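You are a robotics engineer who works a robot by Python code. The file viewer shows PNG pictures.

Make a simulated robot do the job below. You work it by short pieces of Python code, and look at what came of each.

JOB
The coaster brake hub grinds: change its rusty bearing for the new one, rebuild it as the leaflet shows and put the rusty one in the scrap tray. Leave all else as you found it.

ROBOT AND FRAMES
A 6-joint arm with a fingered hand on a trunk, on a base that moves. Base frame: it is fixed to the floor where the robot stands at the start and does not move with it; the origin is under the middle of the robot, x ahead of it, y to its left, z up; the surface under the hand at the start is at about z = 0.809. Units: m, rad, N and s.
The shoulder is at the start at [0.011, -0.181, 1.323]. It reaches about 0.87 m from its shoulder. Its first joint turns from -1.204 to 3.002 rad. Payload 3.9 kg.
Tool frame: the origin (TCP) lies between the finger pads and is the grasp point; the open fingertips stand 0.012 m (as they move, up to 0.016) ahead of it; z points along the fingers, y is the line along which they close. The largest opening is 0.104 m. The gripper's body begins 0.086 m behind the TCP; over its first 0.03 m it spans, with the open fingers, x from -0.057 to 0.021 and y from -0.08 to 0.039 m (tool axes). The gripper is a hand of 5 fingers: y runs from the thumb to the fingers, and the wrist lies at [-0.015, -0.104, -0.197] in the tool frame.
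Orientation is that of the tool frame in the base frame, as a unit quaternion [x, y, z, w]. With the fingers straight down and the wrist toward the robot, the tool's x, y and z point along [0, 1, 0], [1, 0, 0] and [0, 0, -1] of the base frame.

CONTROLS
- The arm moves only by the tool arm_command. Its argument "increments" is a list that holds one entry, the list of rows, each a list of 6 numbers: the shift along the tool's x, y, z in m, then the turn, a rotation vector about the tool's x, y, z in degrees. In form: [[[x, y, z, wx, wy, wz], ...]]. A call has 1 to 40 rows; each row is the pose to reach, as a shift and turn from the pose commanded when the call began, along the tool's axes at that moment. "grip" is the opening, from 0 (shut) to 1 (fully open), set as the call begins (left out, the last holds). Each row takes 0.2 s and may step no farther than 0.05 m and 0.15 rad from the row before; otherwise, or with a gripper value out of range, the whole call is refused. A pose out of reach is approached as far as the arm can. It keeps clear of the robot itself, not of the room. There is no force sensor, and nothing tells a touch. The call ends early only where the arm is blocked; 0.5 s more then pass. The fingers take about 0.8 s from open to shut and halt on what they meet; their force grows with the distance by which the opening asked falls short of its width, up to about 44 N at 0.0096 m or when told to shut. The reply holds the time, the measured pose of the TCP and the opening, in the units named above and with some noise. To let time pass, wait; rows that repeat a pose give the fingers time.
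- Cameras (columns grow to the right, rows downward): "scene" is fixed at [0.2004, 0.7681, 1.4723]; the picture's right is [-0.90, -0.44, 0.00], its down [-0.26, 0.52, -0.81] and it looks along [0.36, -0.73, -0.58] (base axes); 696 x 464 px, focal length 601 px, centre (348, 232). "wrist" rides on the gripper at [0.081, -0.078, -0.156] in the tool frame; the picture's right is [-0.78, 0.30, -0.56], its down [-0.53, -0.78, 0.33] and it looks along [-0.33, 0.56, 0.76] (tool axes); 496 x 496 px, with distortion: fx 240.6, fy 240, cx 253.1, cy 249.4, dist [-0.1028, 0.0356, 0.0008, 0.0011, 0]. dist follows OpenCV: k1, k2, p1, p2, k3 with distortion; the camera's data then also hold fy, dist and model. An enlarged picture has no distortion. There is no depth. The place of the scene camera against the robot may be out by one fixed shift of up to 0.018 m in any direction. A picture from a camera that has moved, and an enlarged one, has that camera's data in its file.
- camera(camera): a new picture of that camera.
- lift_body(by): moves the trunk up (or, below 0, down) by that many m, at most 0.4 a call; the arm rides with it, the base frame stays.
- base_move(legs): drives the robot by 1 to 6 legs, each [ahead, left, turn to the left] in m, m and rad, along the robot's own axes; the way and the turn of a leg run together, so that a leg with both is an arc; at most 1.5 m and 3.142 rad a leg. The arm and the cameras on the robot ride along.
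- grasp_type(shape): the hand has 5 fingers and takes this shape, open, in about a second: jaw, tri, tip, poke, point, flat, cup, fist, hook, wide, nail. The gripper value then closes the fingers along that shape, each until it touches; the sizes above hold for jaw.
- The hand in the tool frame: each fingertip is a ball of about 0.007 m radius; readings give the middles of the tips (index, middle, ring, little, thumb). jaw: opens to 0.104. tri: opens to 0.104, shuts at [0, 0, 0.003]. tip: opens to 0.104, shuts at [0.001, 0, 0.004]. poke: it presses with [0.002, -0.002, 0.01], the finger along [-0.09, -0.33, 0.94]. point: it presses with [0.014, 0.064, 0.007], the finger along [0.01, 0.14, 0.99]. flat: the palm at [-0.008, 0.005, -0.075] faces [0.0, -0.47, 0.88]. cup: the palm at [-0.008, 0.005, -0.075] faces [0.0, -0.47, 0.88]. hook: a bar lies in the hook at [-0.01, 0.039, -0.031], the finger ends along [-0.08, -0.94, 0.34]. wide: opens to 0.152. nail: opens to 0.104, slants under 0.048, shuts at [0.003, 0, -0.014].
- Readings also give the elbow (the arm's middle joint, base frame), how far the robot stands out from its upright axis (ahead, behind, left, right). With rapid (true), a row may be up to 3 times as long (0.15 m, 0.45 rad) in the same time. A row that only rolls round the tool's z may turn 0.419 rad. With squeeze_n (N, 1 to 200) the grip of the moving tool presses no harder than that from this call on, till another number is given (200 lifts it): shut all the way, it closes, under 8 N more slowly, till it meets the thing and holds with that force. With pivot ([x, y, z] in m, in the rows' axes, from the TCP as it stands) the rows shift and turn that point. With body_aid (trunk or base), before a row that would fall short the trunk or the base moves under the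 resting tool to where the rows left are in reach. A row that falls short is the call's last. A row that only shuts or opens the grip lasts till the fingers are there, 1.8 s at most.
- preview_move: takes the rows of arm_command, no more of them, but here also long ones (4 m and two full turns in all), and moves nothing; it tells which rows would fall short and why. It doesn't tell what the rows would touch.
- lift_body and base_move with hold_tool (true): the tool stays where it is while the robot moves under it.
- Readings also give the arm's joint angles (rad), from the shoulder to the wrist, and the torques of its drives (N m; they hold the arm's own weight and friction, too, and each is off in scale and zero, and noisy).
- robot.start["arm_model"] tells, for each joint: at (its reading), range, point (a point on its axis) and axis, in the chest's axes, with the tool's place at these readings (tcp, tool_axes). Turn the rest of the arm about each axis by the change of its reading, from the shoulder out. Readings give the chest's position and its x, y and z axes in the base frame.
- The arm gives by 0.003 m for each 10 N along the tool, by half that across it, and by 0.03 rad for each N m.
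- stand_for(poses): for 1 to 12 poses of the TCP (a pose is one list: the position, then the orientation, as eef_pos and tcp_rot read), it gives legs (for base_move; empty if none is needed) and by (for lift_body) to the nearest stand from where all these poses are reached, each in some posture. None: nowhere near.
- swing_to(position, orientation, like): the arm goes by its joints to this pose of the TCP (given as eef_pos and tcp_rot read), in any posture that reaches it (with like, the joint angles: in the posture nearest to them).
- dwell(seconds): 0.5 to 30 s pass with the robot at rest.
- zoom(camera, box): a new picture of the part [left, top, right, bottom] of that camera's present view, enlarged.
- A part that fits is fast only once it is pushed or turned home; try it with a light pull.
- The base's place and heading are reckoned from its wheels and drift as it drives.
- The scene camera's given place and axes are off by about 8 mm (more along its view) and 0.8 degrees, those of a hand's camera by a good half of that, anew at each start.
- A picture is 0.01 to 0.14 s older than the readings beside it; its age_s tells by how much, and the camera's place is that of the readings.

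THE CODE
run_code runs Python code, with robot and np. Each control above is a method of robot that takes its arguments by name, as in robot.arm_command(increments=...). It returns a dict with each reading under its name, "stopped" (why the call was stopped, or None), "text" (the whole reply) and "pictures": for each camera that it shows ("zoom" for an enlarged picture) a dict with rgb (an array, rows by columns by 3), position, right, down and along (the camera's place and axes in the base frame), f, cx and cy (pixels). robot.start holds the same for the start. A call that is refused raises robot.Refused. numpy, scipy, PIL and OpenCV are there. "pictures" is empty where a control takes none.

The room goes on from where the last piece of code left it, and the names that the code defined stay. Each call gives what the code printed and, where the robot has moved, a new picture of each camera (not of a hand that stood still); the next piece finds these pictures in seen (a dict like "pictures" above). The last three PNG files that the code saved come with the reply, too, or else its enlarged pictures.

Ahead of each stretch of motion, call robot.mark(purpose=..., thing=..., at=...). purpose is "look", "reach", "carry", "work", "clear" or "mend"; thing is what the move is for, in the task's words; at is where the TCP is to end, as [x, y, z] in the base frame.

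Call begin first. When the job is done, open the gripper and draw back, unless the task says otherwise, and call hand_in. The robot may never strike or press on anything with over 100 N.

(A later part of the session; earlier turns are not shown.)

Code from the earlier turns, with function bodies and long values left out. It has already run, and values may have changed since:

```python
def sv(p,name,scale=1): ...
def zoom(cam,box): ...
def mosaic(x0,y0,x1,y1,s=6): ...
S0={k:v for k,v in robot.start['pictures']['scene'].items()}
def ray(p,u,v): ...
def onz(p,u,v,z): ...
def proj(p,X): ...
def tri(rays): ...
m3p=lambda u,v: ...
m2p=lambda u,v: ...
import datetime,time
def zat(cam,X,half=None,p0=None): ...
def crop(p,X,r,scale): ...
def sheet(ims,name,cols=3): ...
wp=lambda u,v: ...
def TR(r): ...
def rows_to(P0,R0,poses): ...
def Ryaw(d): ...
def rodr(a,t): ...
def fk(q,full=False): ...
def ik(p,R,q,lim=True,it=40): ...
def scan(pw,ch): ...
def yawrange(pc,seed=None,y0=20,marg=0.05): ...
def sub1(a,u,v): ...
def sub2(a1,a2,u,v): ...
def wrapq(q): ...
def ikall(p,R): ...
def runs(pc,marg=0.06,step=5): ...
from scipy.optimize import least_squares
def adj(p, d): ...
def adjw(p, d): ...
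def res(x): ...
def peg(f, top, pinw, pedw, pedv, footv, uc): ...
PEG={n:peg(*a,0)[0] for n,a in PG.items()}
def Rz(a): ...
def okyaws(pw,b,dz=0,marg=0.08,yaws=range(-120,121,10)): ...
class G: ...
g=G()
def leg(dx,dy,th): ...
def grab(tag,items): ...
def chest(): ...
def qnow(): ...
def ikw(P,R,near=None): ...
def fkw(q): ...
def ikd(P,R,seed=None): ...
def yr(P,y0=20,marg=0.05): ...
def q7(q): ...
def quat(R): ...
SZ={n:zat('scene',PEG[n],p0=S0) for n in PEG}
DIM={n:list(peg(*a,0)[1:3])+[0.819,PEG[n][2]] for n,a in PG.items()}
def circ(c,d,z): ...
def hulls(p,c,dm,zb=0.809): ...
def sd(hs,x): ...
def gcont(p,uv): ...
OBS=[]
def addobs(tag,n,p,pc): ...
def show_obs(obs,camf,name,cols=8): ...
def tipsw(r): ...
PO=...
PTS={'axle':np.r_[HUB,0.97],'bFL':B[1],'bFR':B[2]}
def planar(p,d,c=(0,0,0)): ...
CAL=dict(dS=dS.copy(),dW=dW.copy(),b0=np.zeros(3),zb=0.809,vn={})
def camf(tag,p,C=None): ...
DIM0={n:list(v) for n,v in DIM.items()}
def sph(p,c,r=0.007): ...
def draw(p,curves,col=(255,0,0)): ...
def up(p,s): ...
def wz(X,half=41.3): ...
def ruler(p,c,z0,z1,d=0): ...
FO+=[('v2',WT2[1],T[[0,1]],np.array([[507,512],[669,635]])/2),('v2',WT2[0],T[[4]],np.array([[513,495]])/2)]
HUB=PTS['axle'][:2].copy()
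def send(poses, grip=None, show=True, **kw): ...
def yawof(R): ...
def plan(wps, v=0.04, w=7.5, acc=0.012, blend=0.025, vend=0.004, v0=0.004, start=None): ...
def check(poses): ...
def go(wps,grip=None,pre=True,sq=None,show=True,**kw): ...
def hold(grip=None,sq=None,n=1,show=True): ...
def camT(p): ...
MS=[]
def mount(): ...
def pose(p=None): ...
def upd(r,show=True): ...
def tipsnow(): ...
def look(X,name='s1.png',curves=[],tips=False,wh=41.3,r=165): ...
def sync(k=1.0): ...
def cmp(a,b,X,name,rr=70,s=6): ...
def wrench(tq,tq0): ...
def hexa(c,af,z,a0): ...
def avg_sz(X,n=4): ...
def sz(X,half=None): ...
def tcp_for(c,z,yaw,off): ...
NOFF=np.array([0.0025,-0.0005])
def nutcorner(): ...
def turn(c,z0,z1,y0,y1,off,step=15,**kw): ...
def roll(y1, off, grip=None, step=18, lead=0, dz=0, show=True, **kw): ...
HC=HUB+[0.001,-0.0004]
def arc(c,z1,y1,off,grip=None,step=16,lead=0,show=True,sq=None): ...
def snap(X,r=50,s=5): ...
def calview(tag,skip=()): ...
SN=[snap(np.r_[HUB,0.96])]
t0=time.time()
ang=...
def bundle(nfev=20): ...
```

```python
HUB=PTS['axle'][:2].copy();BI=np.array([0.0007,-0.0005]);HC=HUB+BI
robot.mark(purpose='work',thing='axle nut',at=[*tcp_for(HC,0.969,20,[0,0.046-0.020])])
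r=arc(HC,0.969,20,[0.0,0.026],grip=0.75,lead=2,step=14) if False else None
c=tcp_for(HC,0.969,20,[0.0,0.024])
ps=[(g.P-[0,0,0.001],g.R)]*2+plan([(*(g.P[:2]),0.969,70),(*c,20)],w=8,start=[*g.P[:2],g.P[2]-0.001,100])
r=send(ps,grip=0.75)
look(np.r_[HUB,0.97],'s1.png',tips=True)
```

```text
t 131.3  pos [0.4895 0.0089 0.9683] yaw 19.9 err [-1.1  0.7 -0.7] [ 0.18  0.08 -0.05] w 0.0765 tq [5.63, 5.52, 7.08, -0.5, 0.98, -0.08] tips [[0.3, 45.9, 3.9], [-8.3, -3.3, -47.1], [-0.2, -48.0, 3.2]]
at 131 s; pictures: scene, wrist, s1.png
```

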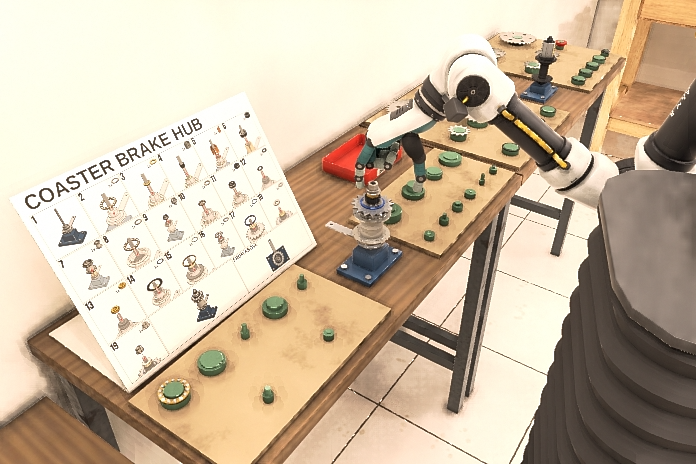

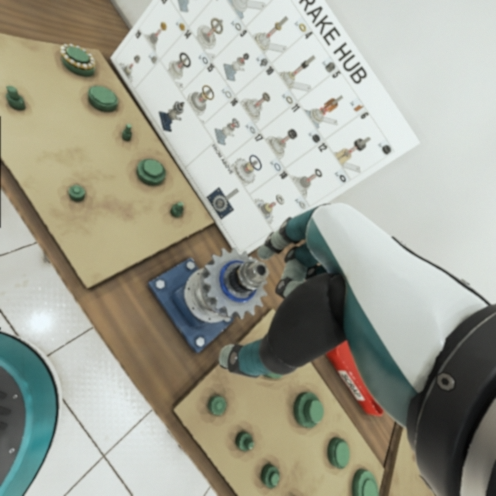

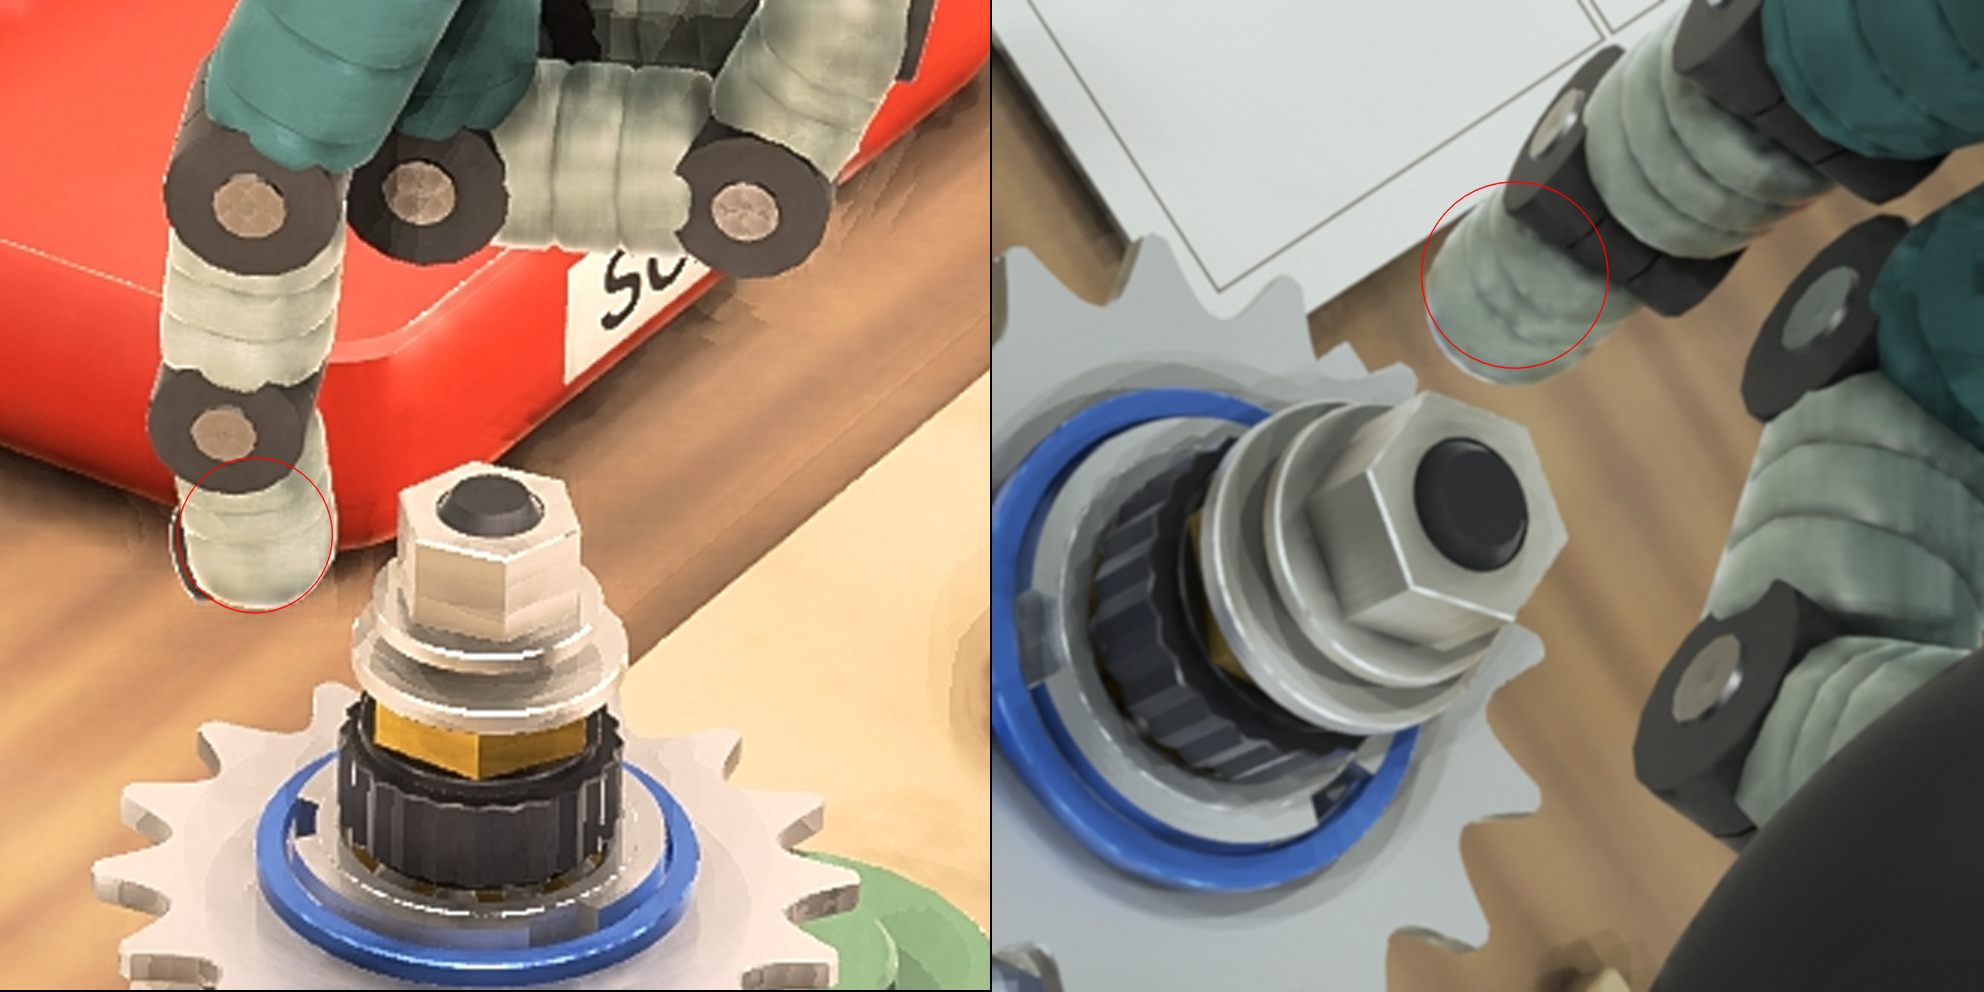

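```python
IDX=np.array([0.0003,0.0459])
def orbit(turns,rho,z0,rise,a0=20,yaw=20,n=12,rin=None,rout=None,c=None,sgn=1):
    c=HC if c is None else c
    ps=[]
    P=lambda r,a,z:(tcp_for(c+r*np.array([np.cos(np.radians(a)),np.sin(np.radians(a))]),z,yaw,IDX),Ryaw(yaw))
    if rin:ps+=[P((rin+rho)/2,a0,z0),P(rho,a0,z0)]
    N=int(round(turns*n))
    for k in range(1,N+1):ps.append(P(rho,a0+sgn*360*k/n,z0+rise*k/n))
    if rout:ps+=[P(rout,a0+sgn*360*N/n,z0+rise*N/n)]
    return ps
r=send(orbit(1,0.0095,0.969,0.0017,rin=0.02))
look(np.r_[HUB,0.97],'s1.png')
```

```text
t 134.6  pos [0.4784 0.0054 0.9709] yaw 20.0 err [-0.7  1.7  0.2] [ 0.17 -0.01  0.04] w 0.0784 tq [5.42, 6.46, 5.94, -0.61, 0.42, -0.11] tips [[-0.3, 50.6, 3.6], [-8.3, -3.3, -47.1], [-0.2, -48.0, 3.2]]
at 135 s; pictures: scene, wrist, s1.png
```

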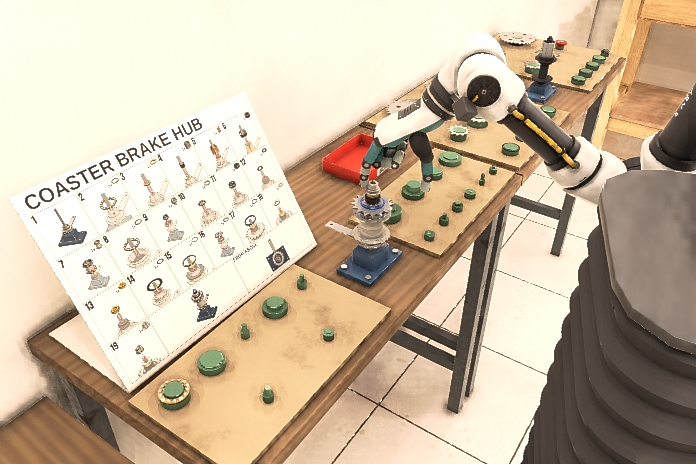

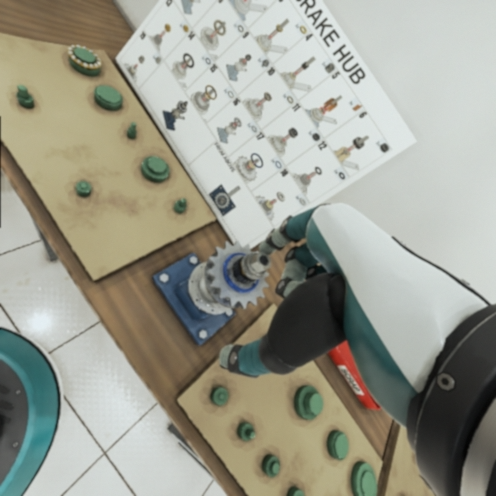

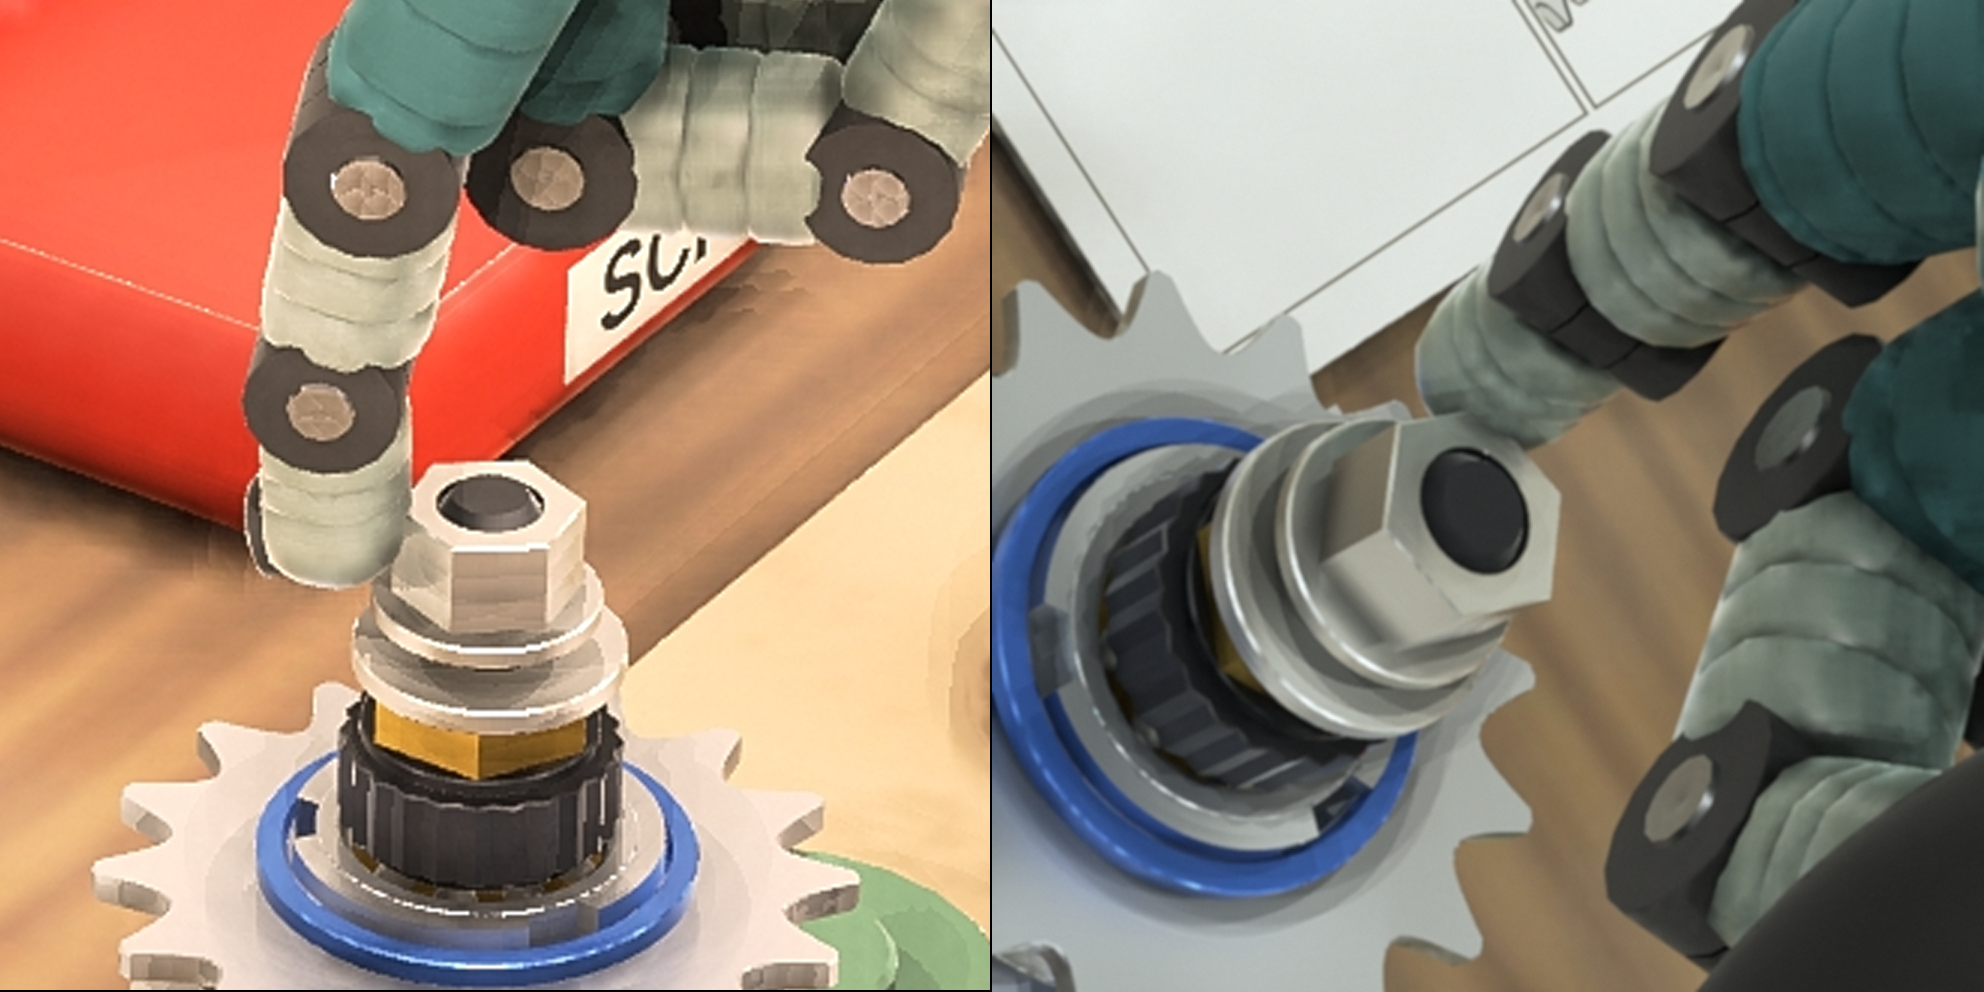

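```python
def nutmodel(h,a):return [hexa(HUB,0.015,0.9652+h,a),circ(HUB,0.021,0.9562+h),circ(HUB,0.021,0.9544+h),circ(HUB,0.007,0.969)]
p=crop(camf('S',sz(np.r_[HUB,0.962])),np.r_[HUB,0.962],60,7)
w=crop(camf('w',wz(np.r_[HUB,0.965])),np.r_[HUB,0.965],120,3.5)
p0=crop(camf('S',SZ['hub']),np.r_[HUB,0.962],60,7)
sheet([draw(p0,nutmodel(0,-9)),draw(p,nutmodel(0.0033,-30)),w],'s1.png')
```

```text
at 135 s; pictures: none, as the robot has not moved
```

View /workdir/runs/start0/s1.png

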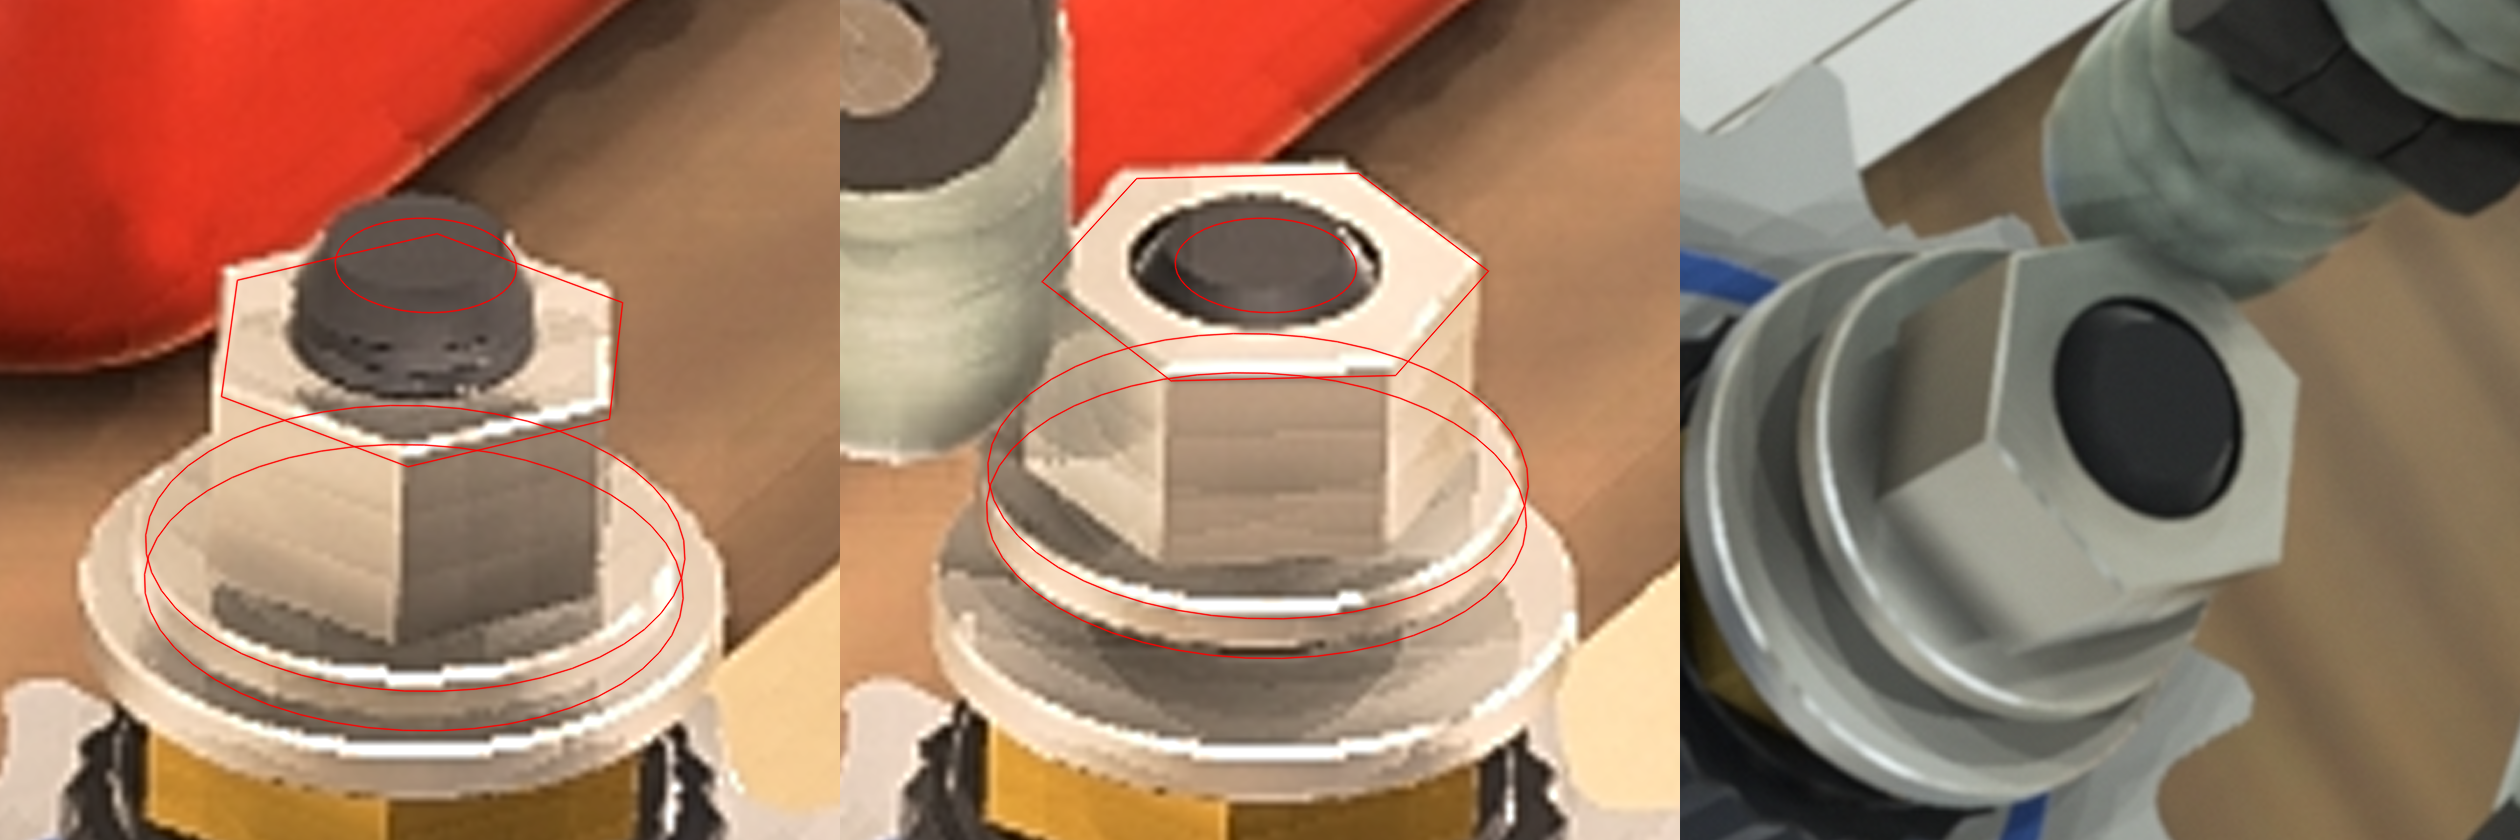

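```python
def orbit(turns,rx,ry,z0,rise,a0=0,yaw=20,n=12,rin=None,rout=None,c=None,sgn=1,idx=None):
    # a is counted from the tool's y, anticlockwise from above
    c=HC if c is None else c;R=Ryaw(yaw);idx=IDX if idx is None else idx
    def P(a,z,dr=0):
        a=np.radians(a);return (tcp_for(c+(R@[(rx+dr)*np.sin(a),(ry+dr)*np.cos(a),0])[:2],z,yaw,idx),R)
    ps=[P(a0,z0,rin*0.45),P(a0,z0)] if rin else []
    N=int(round(turns*n))
    ps+=[P(a0+sgn*360*k/n,z0+rise*k/n) for k in range(1,N+1)]
    if rout:ps+=[P(a0+sgn*360*N/n,z0+rise*N/n,rout*0.5),P(a0+sgn*360*N/n,z0+rise*N/n,rout)]
    return ps
def hview(z,curves=[],name='s1.png',r=70):
    X=np.r_[HUB,z]
    p=crop(camf('S',sz(X)),X,r,420/r);w=crop(camf('w',wz(X)),X,2*r,210/r)
    sheet([draw(p,curves),w],name)
h=0.0033
r=send(orbit(2,0.009,0.006,0.9662+h,0.0012))
hview(0.965,nutmodel(h+0.0024,-30)[1:])
```

```text
t 140.0  pos [0.4763 0.0042 0.9732] yaw 20.1 err [0.5 1.6 1.3] [ 0.3  -0.09  0.07] w 0.0779 tq [4.34, 6.27, 6.05, -0.59, 0.28, -0.1] tips [[1.8, 50.8, 2.5], [-8.3, -3.3, -47.1], [-0.2, -48.0, 3.2]]
at 141 s; pictures: scene, wrist, s1.png
```

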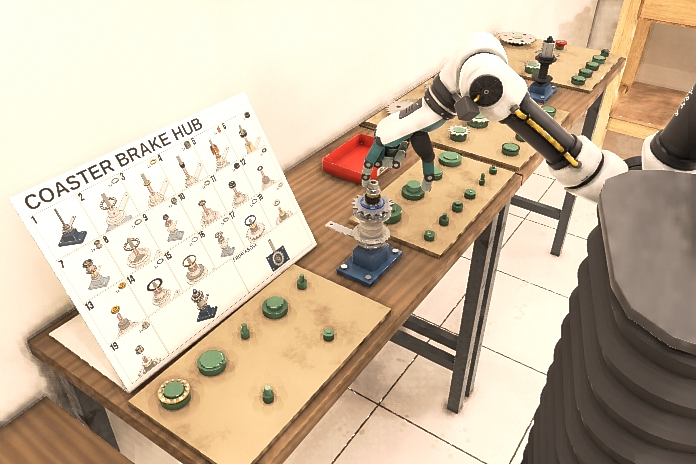

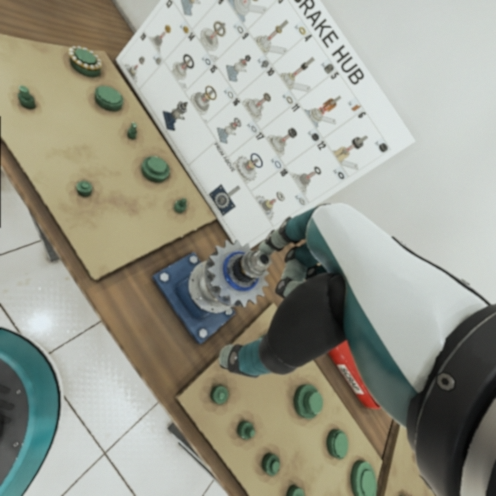

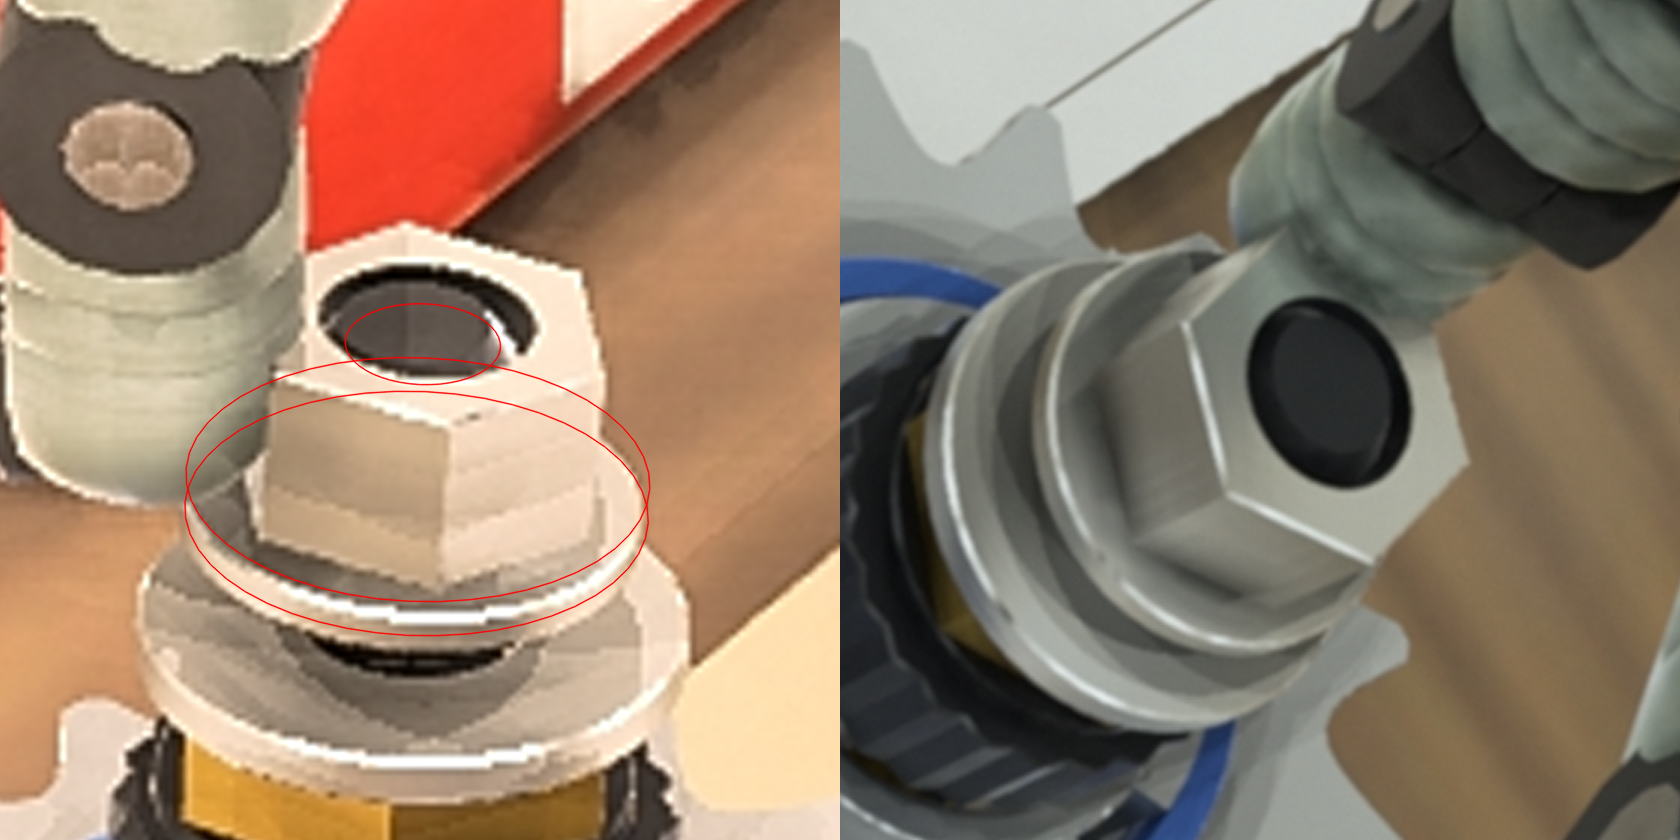

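```python
robot.mark(purpose='reach',thing='axle nut',at=[*tcp_for(HC,0.958,29,NOFF)])
r=go([(*tcp_for(HC,0.967,29,NOFF),29)],pre=False,v0=0.01,vend=0.01,acc=0.015,show=False)
r=go([(*tcp_for(HC,0.9575,29,NOFF),29,0.003)],pre=False,grip=0.22)
hview(0.965,nutmodel(0.0045,-0.5)[1:])
```

```text
t 143.0  pos [0.5149 0.0152 0.9582] yaw 29.0 err [0.1 0.7 0.7] [ 0.17 -0.08 -0.02] w 0.0265 tq [6.53, 5.21, 6.48, -0.53, 0.86, -0.15] tips [[2.8, 17.9, -14.0], [-9.0, -3.2, -47.8], [1.6, -22.4, -14.6]]
at 143 s; pictures: scene, wrist, s1.png
```

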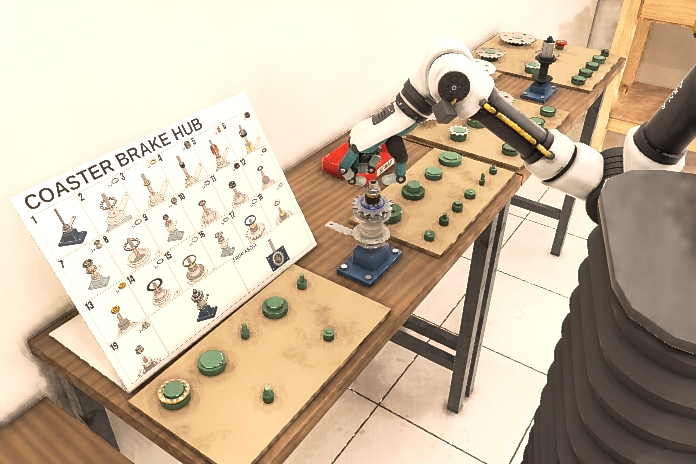

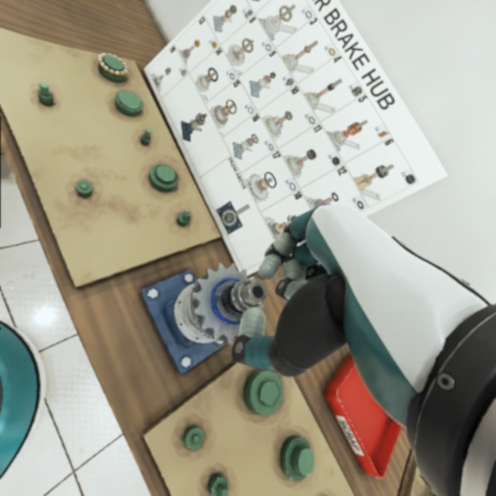

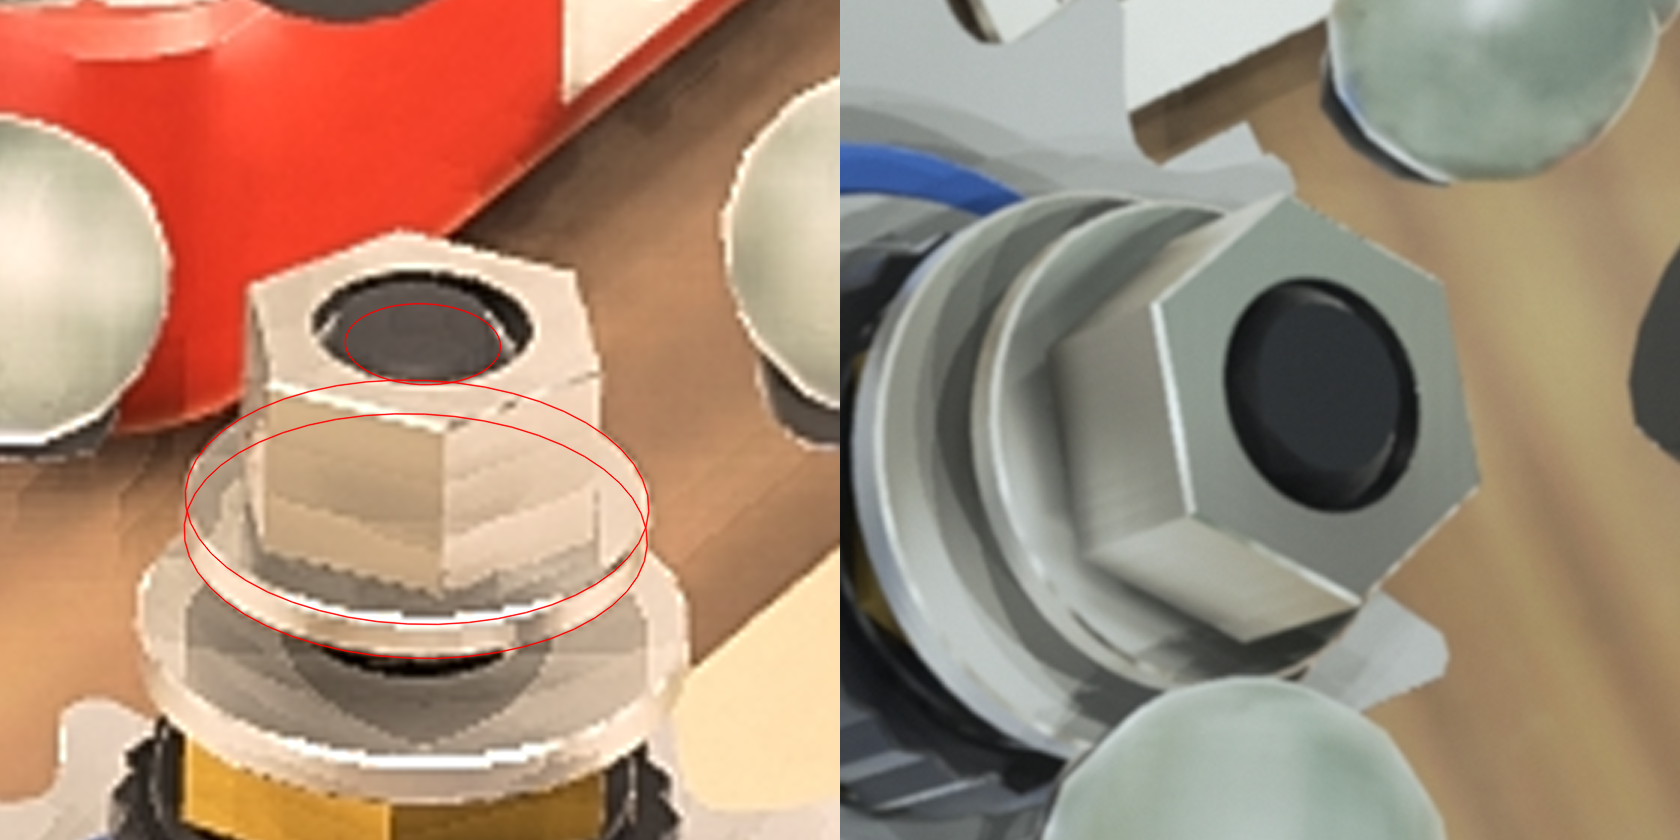

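```python
r=hold(grip=0.0,sq=20)
robot.mark(purpose='carry',thing='axle nut',at=[*PEG['r2'][:2],0.823])
r=go([(*g.P[:2],0.9615,29,0.002)],pre=False,v0=0.002,vend=0.002)
hview(0.965)
```

```text
t 144.2  pos [0.5149 0.0153 0.9584] yaw 29.1 err [0.  0.8 0.9] [ 0.23 -0.04  0.06] w 0.0109 tq [6.04, 5.58, 5.69, -0.24, 0.07, -0.13] tips [[3.6, 12.4, -14.2], [-7.2, -3.6, -53.8], [2.8, -13.9, -16.2]]
t 145.1  pos [0.5161 0.0156 0.9612] yaw 28.9 err [ 1.3  1.1 -0.3] [ 0.18 -0.09 -0.09] w 0.0084 tq [6.51, 4.68, 6.87, 0.44, 0.29, -0.04] tips [[4.1, 10.9, -13.0], [-8.6, -2.8, -57.2], [1.6, -14.4, -14.2]]
at 145 s; pictures: scene, wrist, s1.png
```

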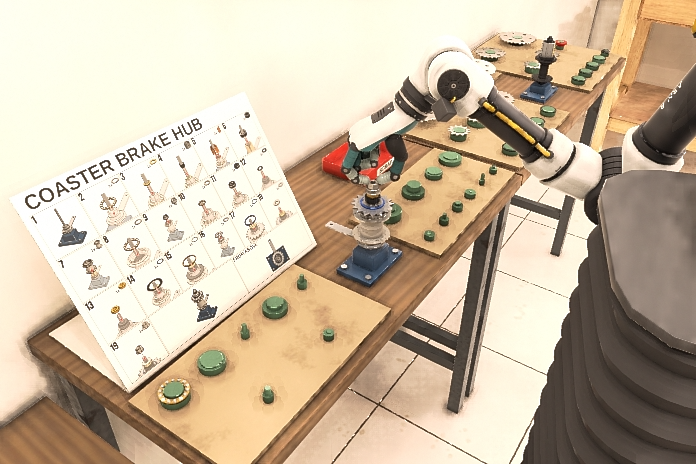

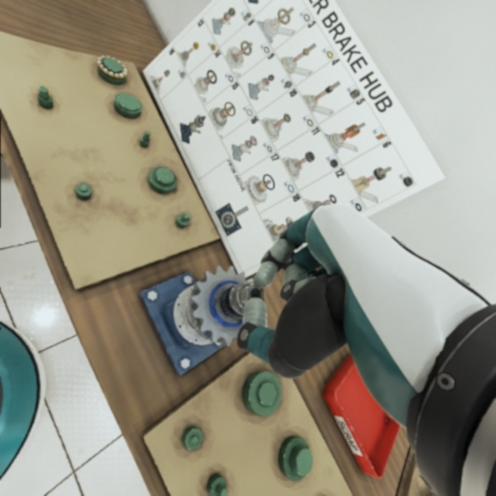

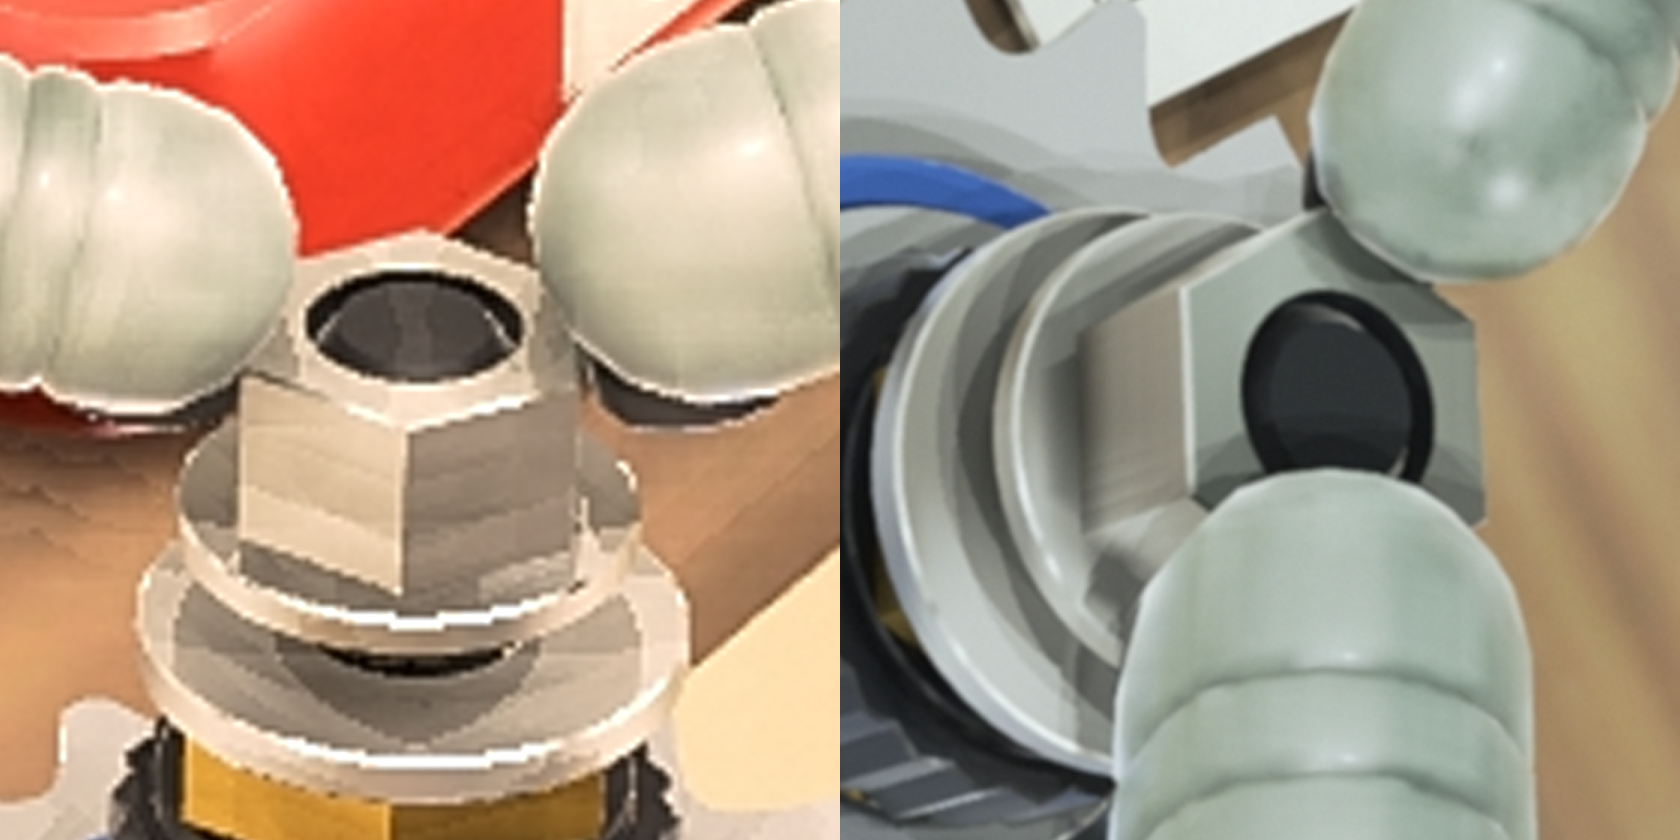

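```python
robot.mark(purpose='work',thing='axle nut',at=[*tcp_for(HC,0.963,65,NOFF)])
r=arc(HC,0.9565,17,NOFF,grip=0.2,lead=1,step=8,show=False)
r=hold(grip=0.0,sq=25)
r=arc(HC,0.9615,65,NOFF,step=10)
look(np.r_[HUB,0.965])
```

```text
t 148.1  pos [0.5145 0.0152 0.9578] yaw 17.1 err [0.1 1.  1.3] [-0.03 -0.19  0.12] w 0.0092 tq [5.85, 3.92, 6.32, -0.35, 0.41, -0.05] tips [[4.4, 12.2, -13.1], [-8.0, -3.3, -54.1], [3.1, -13.0, -15.1]]
t 149.9  pos [0.513  0.0194 0.9623] yaw 65.3 err [-2.7  3.5  0.8] [ 0.19 -0.15  0.29] w 0.0075 tq [9.21, 11.84, 5.72, -1.14, 1.31, -0.28] tips [[2.9, 11.7, -12.6], [-8.2, -3.4, -57.3], [6.0, -14.5, -13.2]]
at 150 s; pictures: scene, wrist, s1.png
```

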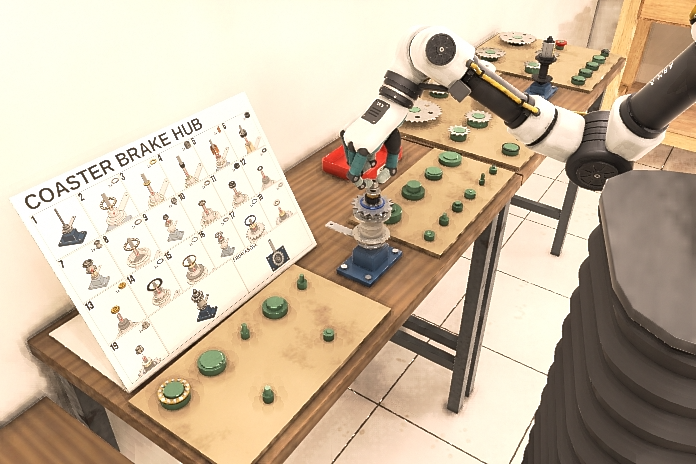

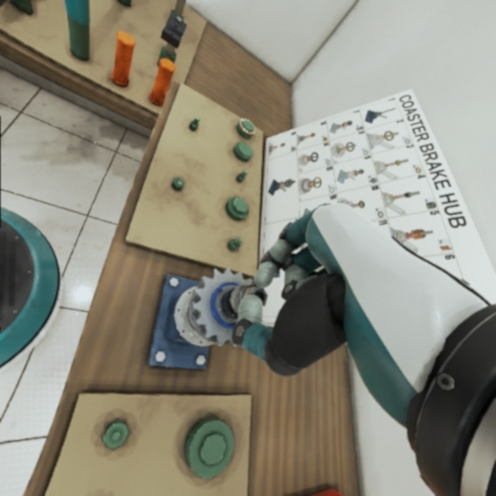

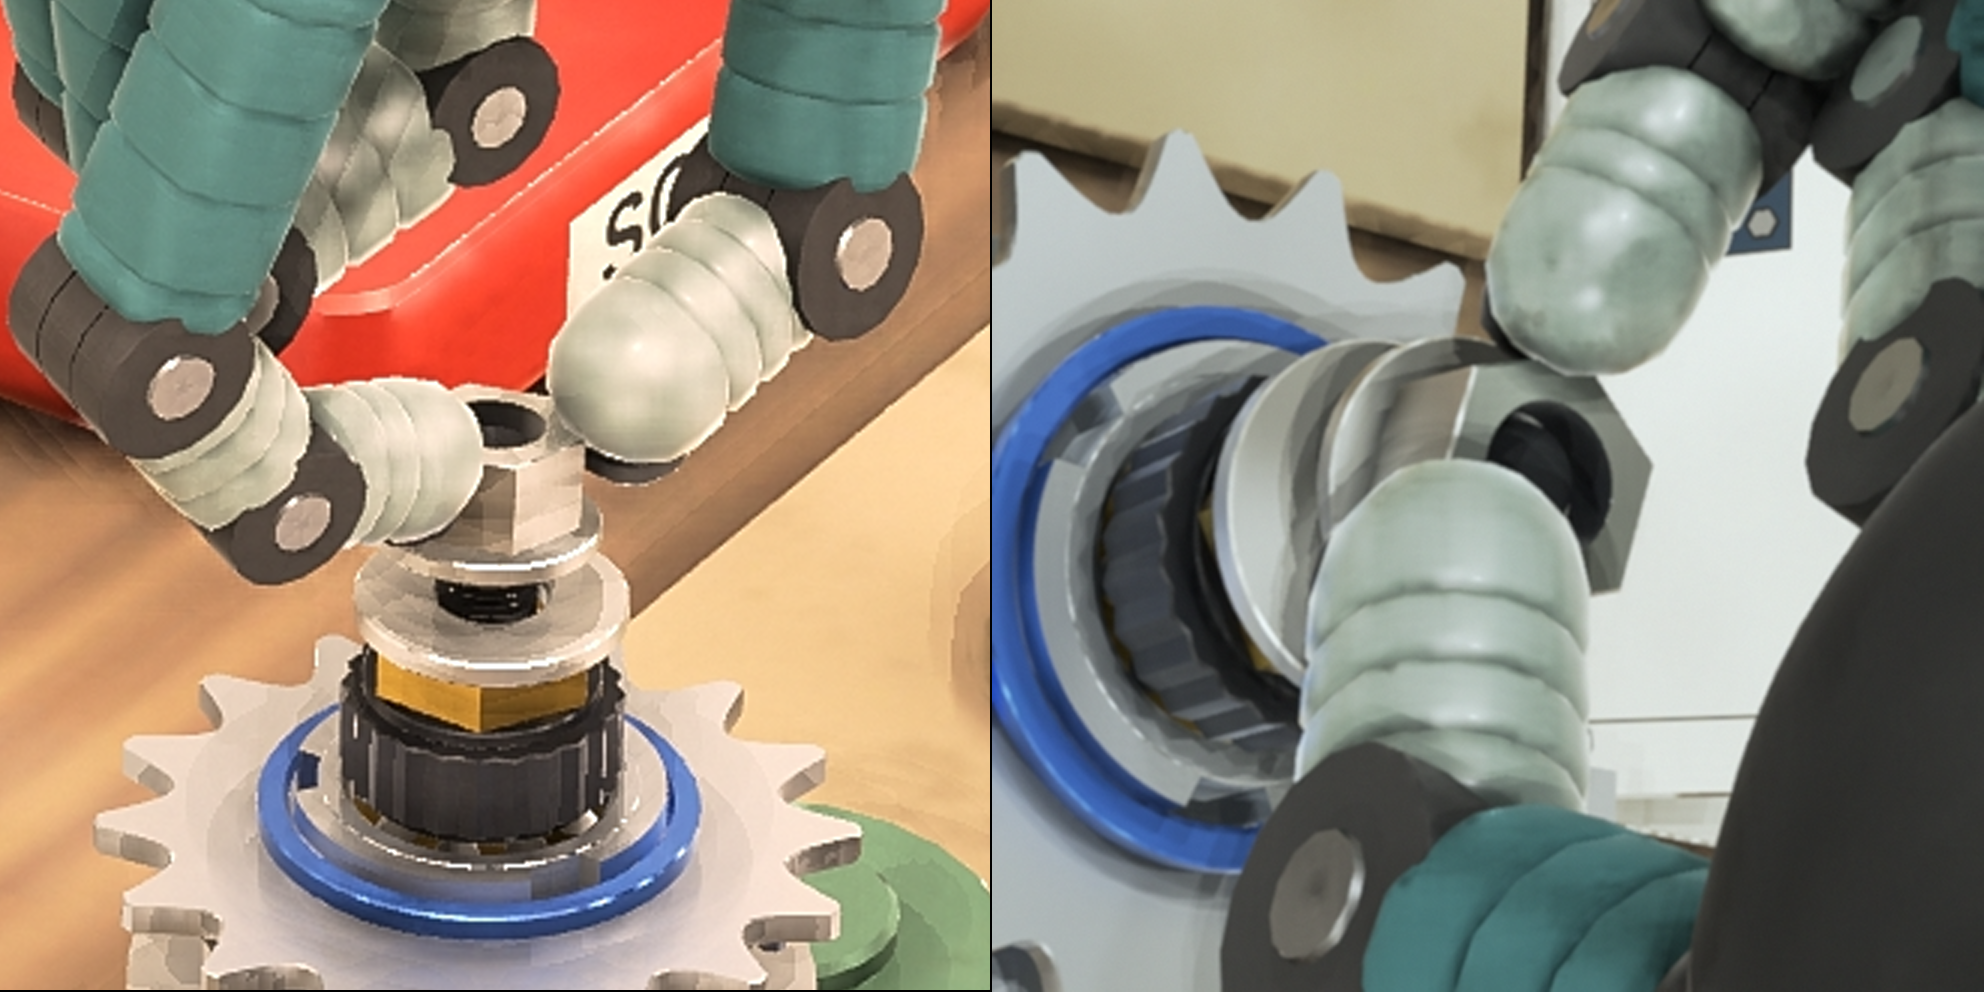

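```python
import inspect
print(g.P,yawof(g.R),g.mP)
print(g.r['text'][:3000])
```

```text
[0.5157 0.0159 0.9615] 65.0 [0.513  0.0194 0.9623]
time_s: 149.9
eef_pos: [0.5161, 0.0182, 0.9613]
tcp_rot: [0.215, 0.977, 0.0, 0.001]
gripper_width: 0.0075
shape: nail
fingertips: [[0.0029, 0.0117, -0.0126], [-0.0082, -0.0034, -0.0573], [-0.0247, -0.004, -0.0657], [-0.0366, -0.0063, -0.0715], [0.006, -0.0145, -0.0132]]
joint angles: [0.257, 0.422, 0.0, 1.93, 0.916, -1.634, -0.613]
joint torques: [9.21, 11.84, -0.75, 5.72, -1.14, 1.31, -0.28]
elbow: [0.1951, -0.1212, 1.0386]
joints allow a turn about the tool's z of: [1.571, -0.698]
trunk travel left (down, up): [-0.425, 0.032]
robot x, y, heading: [0.0147, 0.1617, 0.215]
stands out: [0.52, 0.314, 0.284, 0.391]
chest position: [-0.0124, 0.1533, 1.3234]
chest axes: [[0.977, 0.2132, -0.0033], [-0.2132, 0.977, 0.0019], [0.0036, -0.0012, 1.0]]
at 150 s; pictures: none, as the robot has not moved
```

```python
look(np.r_[HUB,0.965],tips=True,r=110)
hview(0.962,name='s2.png')
print(DIM)
```

```text
{'R2': [np.float64(0.030081510686366445), np.float64(0.04790531041396494), np.float64(0.8194587663921142), np.float64(0.8337378546813092)], 'R3': [np.float64(0.03293096610578676), np.float64(0.03866621945065236), np.float64(0.8195412391156303), np.float64(0.8232127731213774)], 'R4': [np.float64(0.032420505375748455), np.float64(0.05195050459745889), np.float64(0.8195072323761917), np.float64(0.8238066407152679)], 'r1': [np.float64(0.00797673559056245), np.float64(0.020163157135889273), np.float64(0.8193684432093832), np.float64(0.8225298512042729)], 'r2': [np.float64(0.007382519549876206), np.float64(0.018990461497519397), np.float64(0.819431348914751), np.float64(0.8320984391728964)], 'r3': [np.float64(0.012520357967880393), np.float64(0.021893744092526146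), np.float64(0.8198073087000131), np.float64(0.8253698449343457)], 'r4': [np.float64(0.008150775491390944), np.float64(0.02294497579786857), np.float64(0.8198175087338186), np.float64(0.8234130045891076)], 'r5': [np.float64(0.006887652365413344), np.float64(0.011635831023726555), np.float64(0.8191045681910547), np.float64(0.8338925227263577)], 'r6': [np.float64(0.007549833221915736), np.float64(0.016958280568641466), np.float64(0.819151845472481), np.float64(0.8267623015752498)], 'L1': [np.float64(0.0077886249554258895), np.float64(0.01717631723912304), np.float64(0.8196129151952523), np.float64(0.8341212289033438)], 'L2': [np.float64(0.02687031184021491), np.float64(0.04090358296062156), np.float64(0.819714396878632), np.float64(0.8274510432170782)], 'L3': [np.float64(0.00775210557590472), np.float64(0.013178444955338157), np.float64(0.8198086600313977), np.float64(0.8341993641523117)], 'L4': [np.float64(0.032373635107129116), np.float64(0.03955783443532806), np.float64(0.8200910366889146), np.float64(0.8247806975069362)], 'L5': [np.float64(0.028901976250310508), np.float64(0.04224134990429997), 0.819, np.float64(0.827677627995314)], 'l1': [np.float64(0.007474997263184993), np.float64(0.0165726665515104), np.float64(0.8199567812875004), np.float64(0.8236083579314794)], 'l2': [np.float64(0.008478227214969321), np.float64(0.014724214329277703), np.float64(0.8200767891242957), np.float64(0.8328629319789677)], 'R1': [np.float64(0.029), np.float64(0.05314932264871127), np.float64(0.825710104421582), np.float64(0.8307098407777741)]}
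at 150 s; pictures: s1.png, s2.png
```

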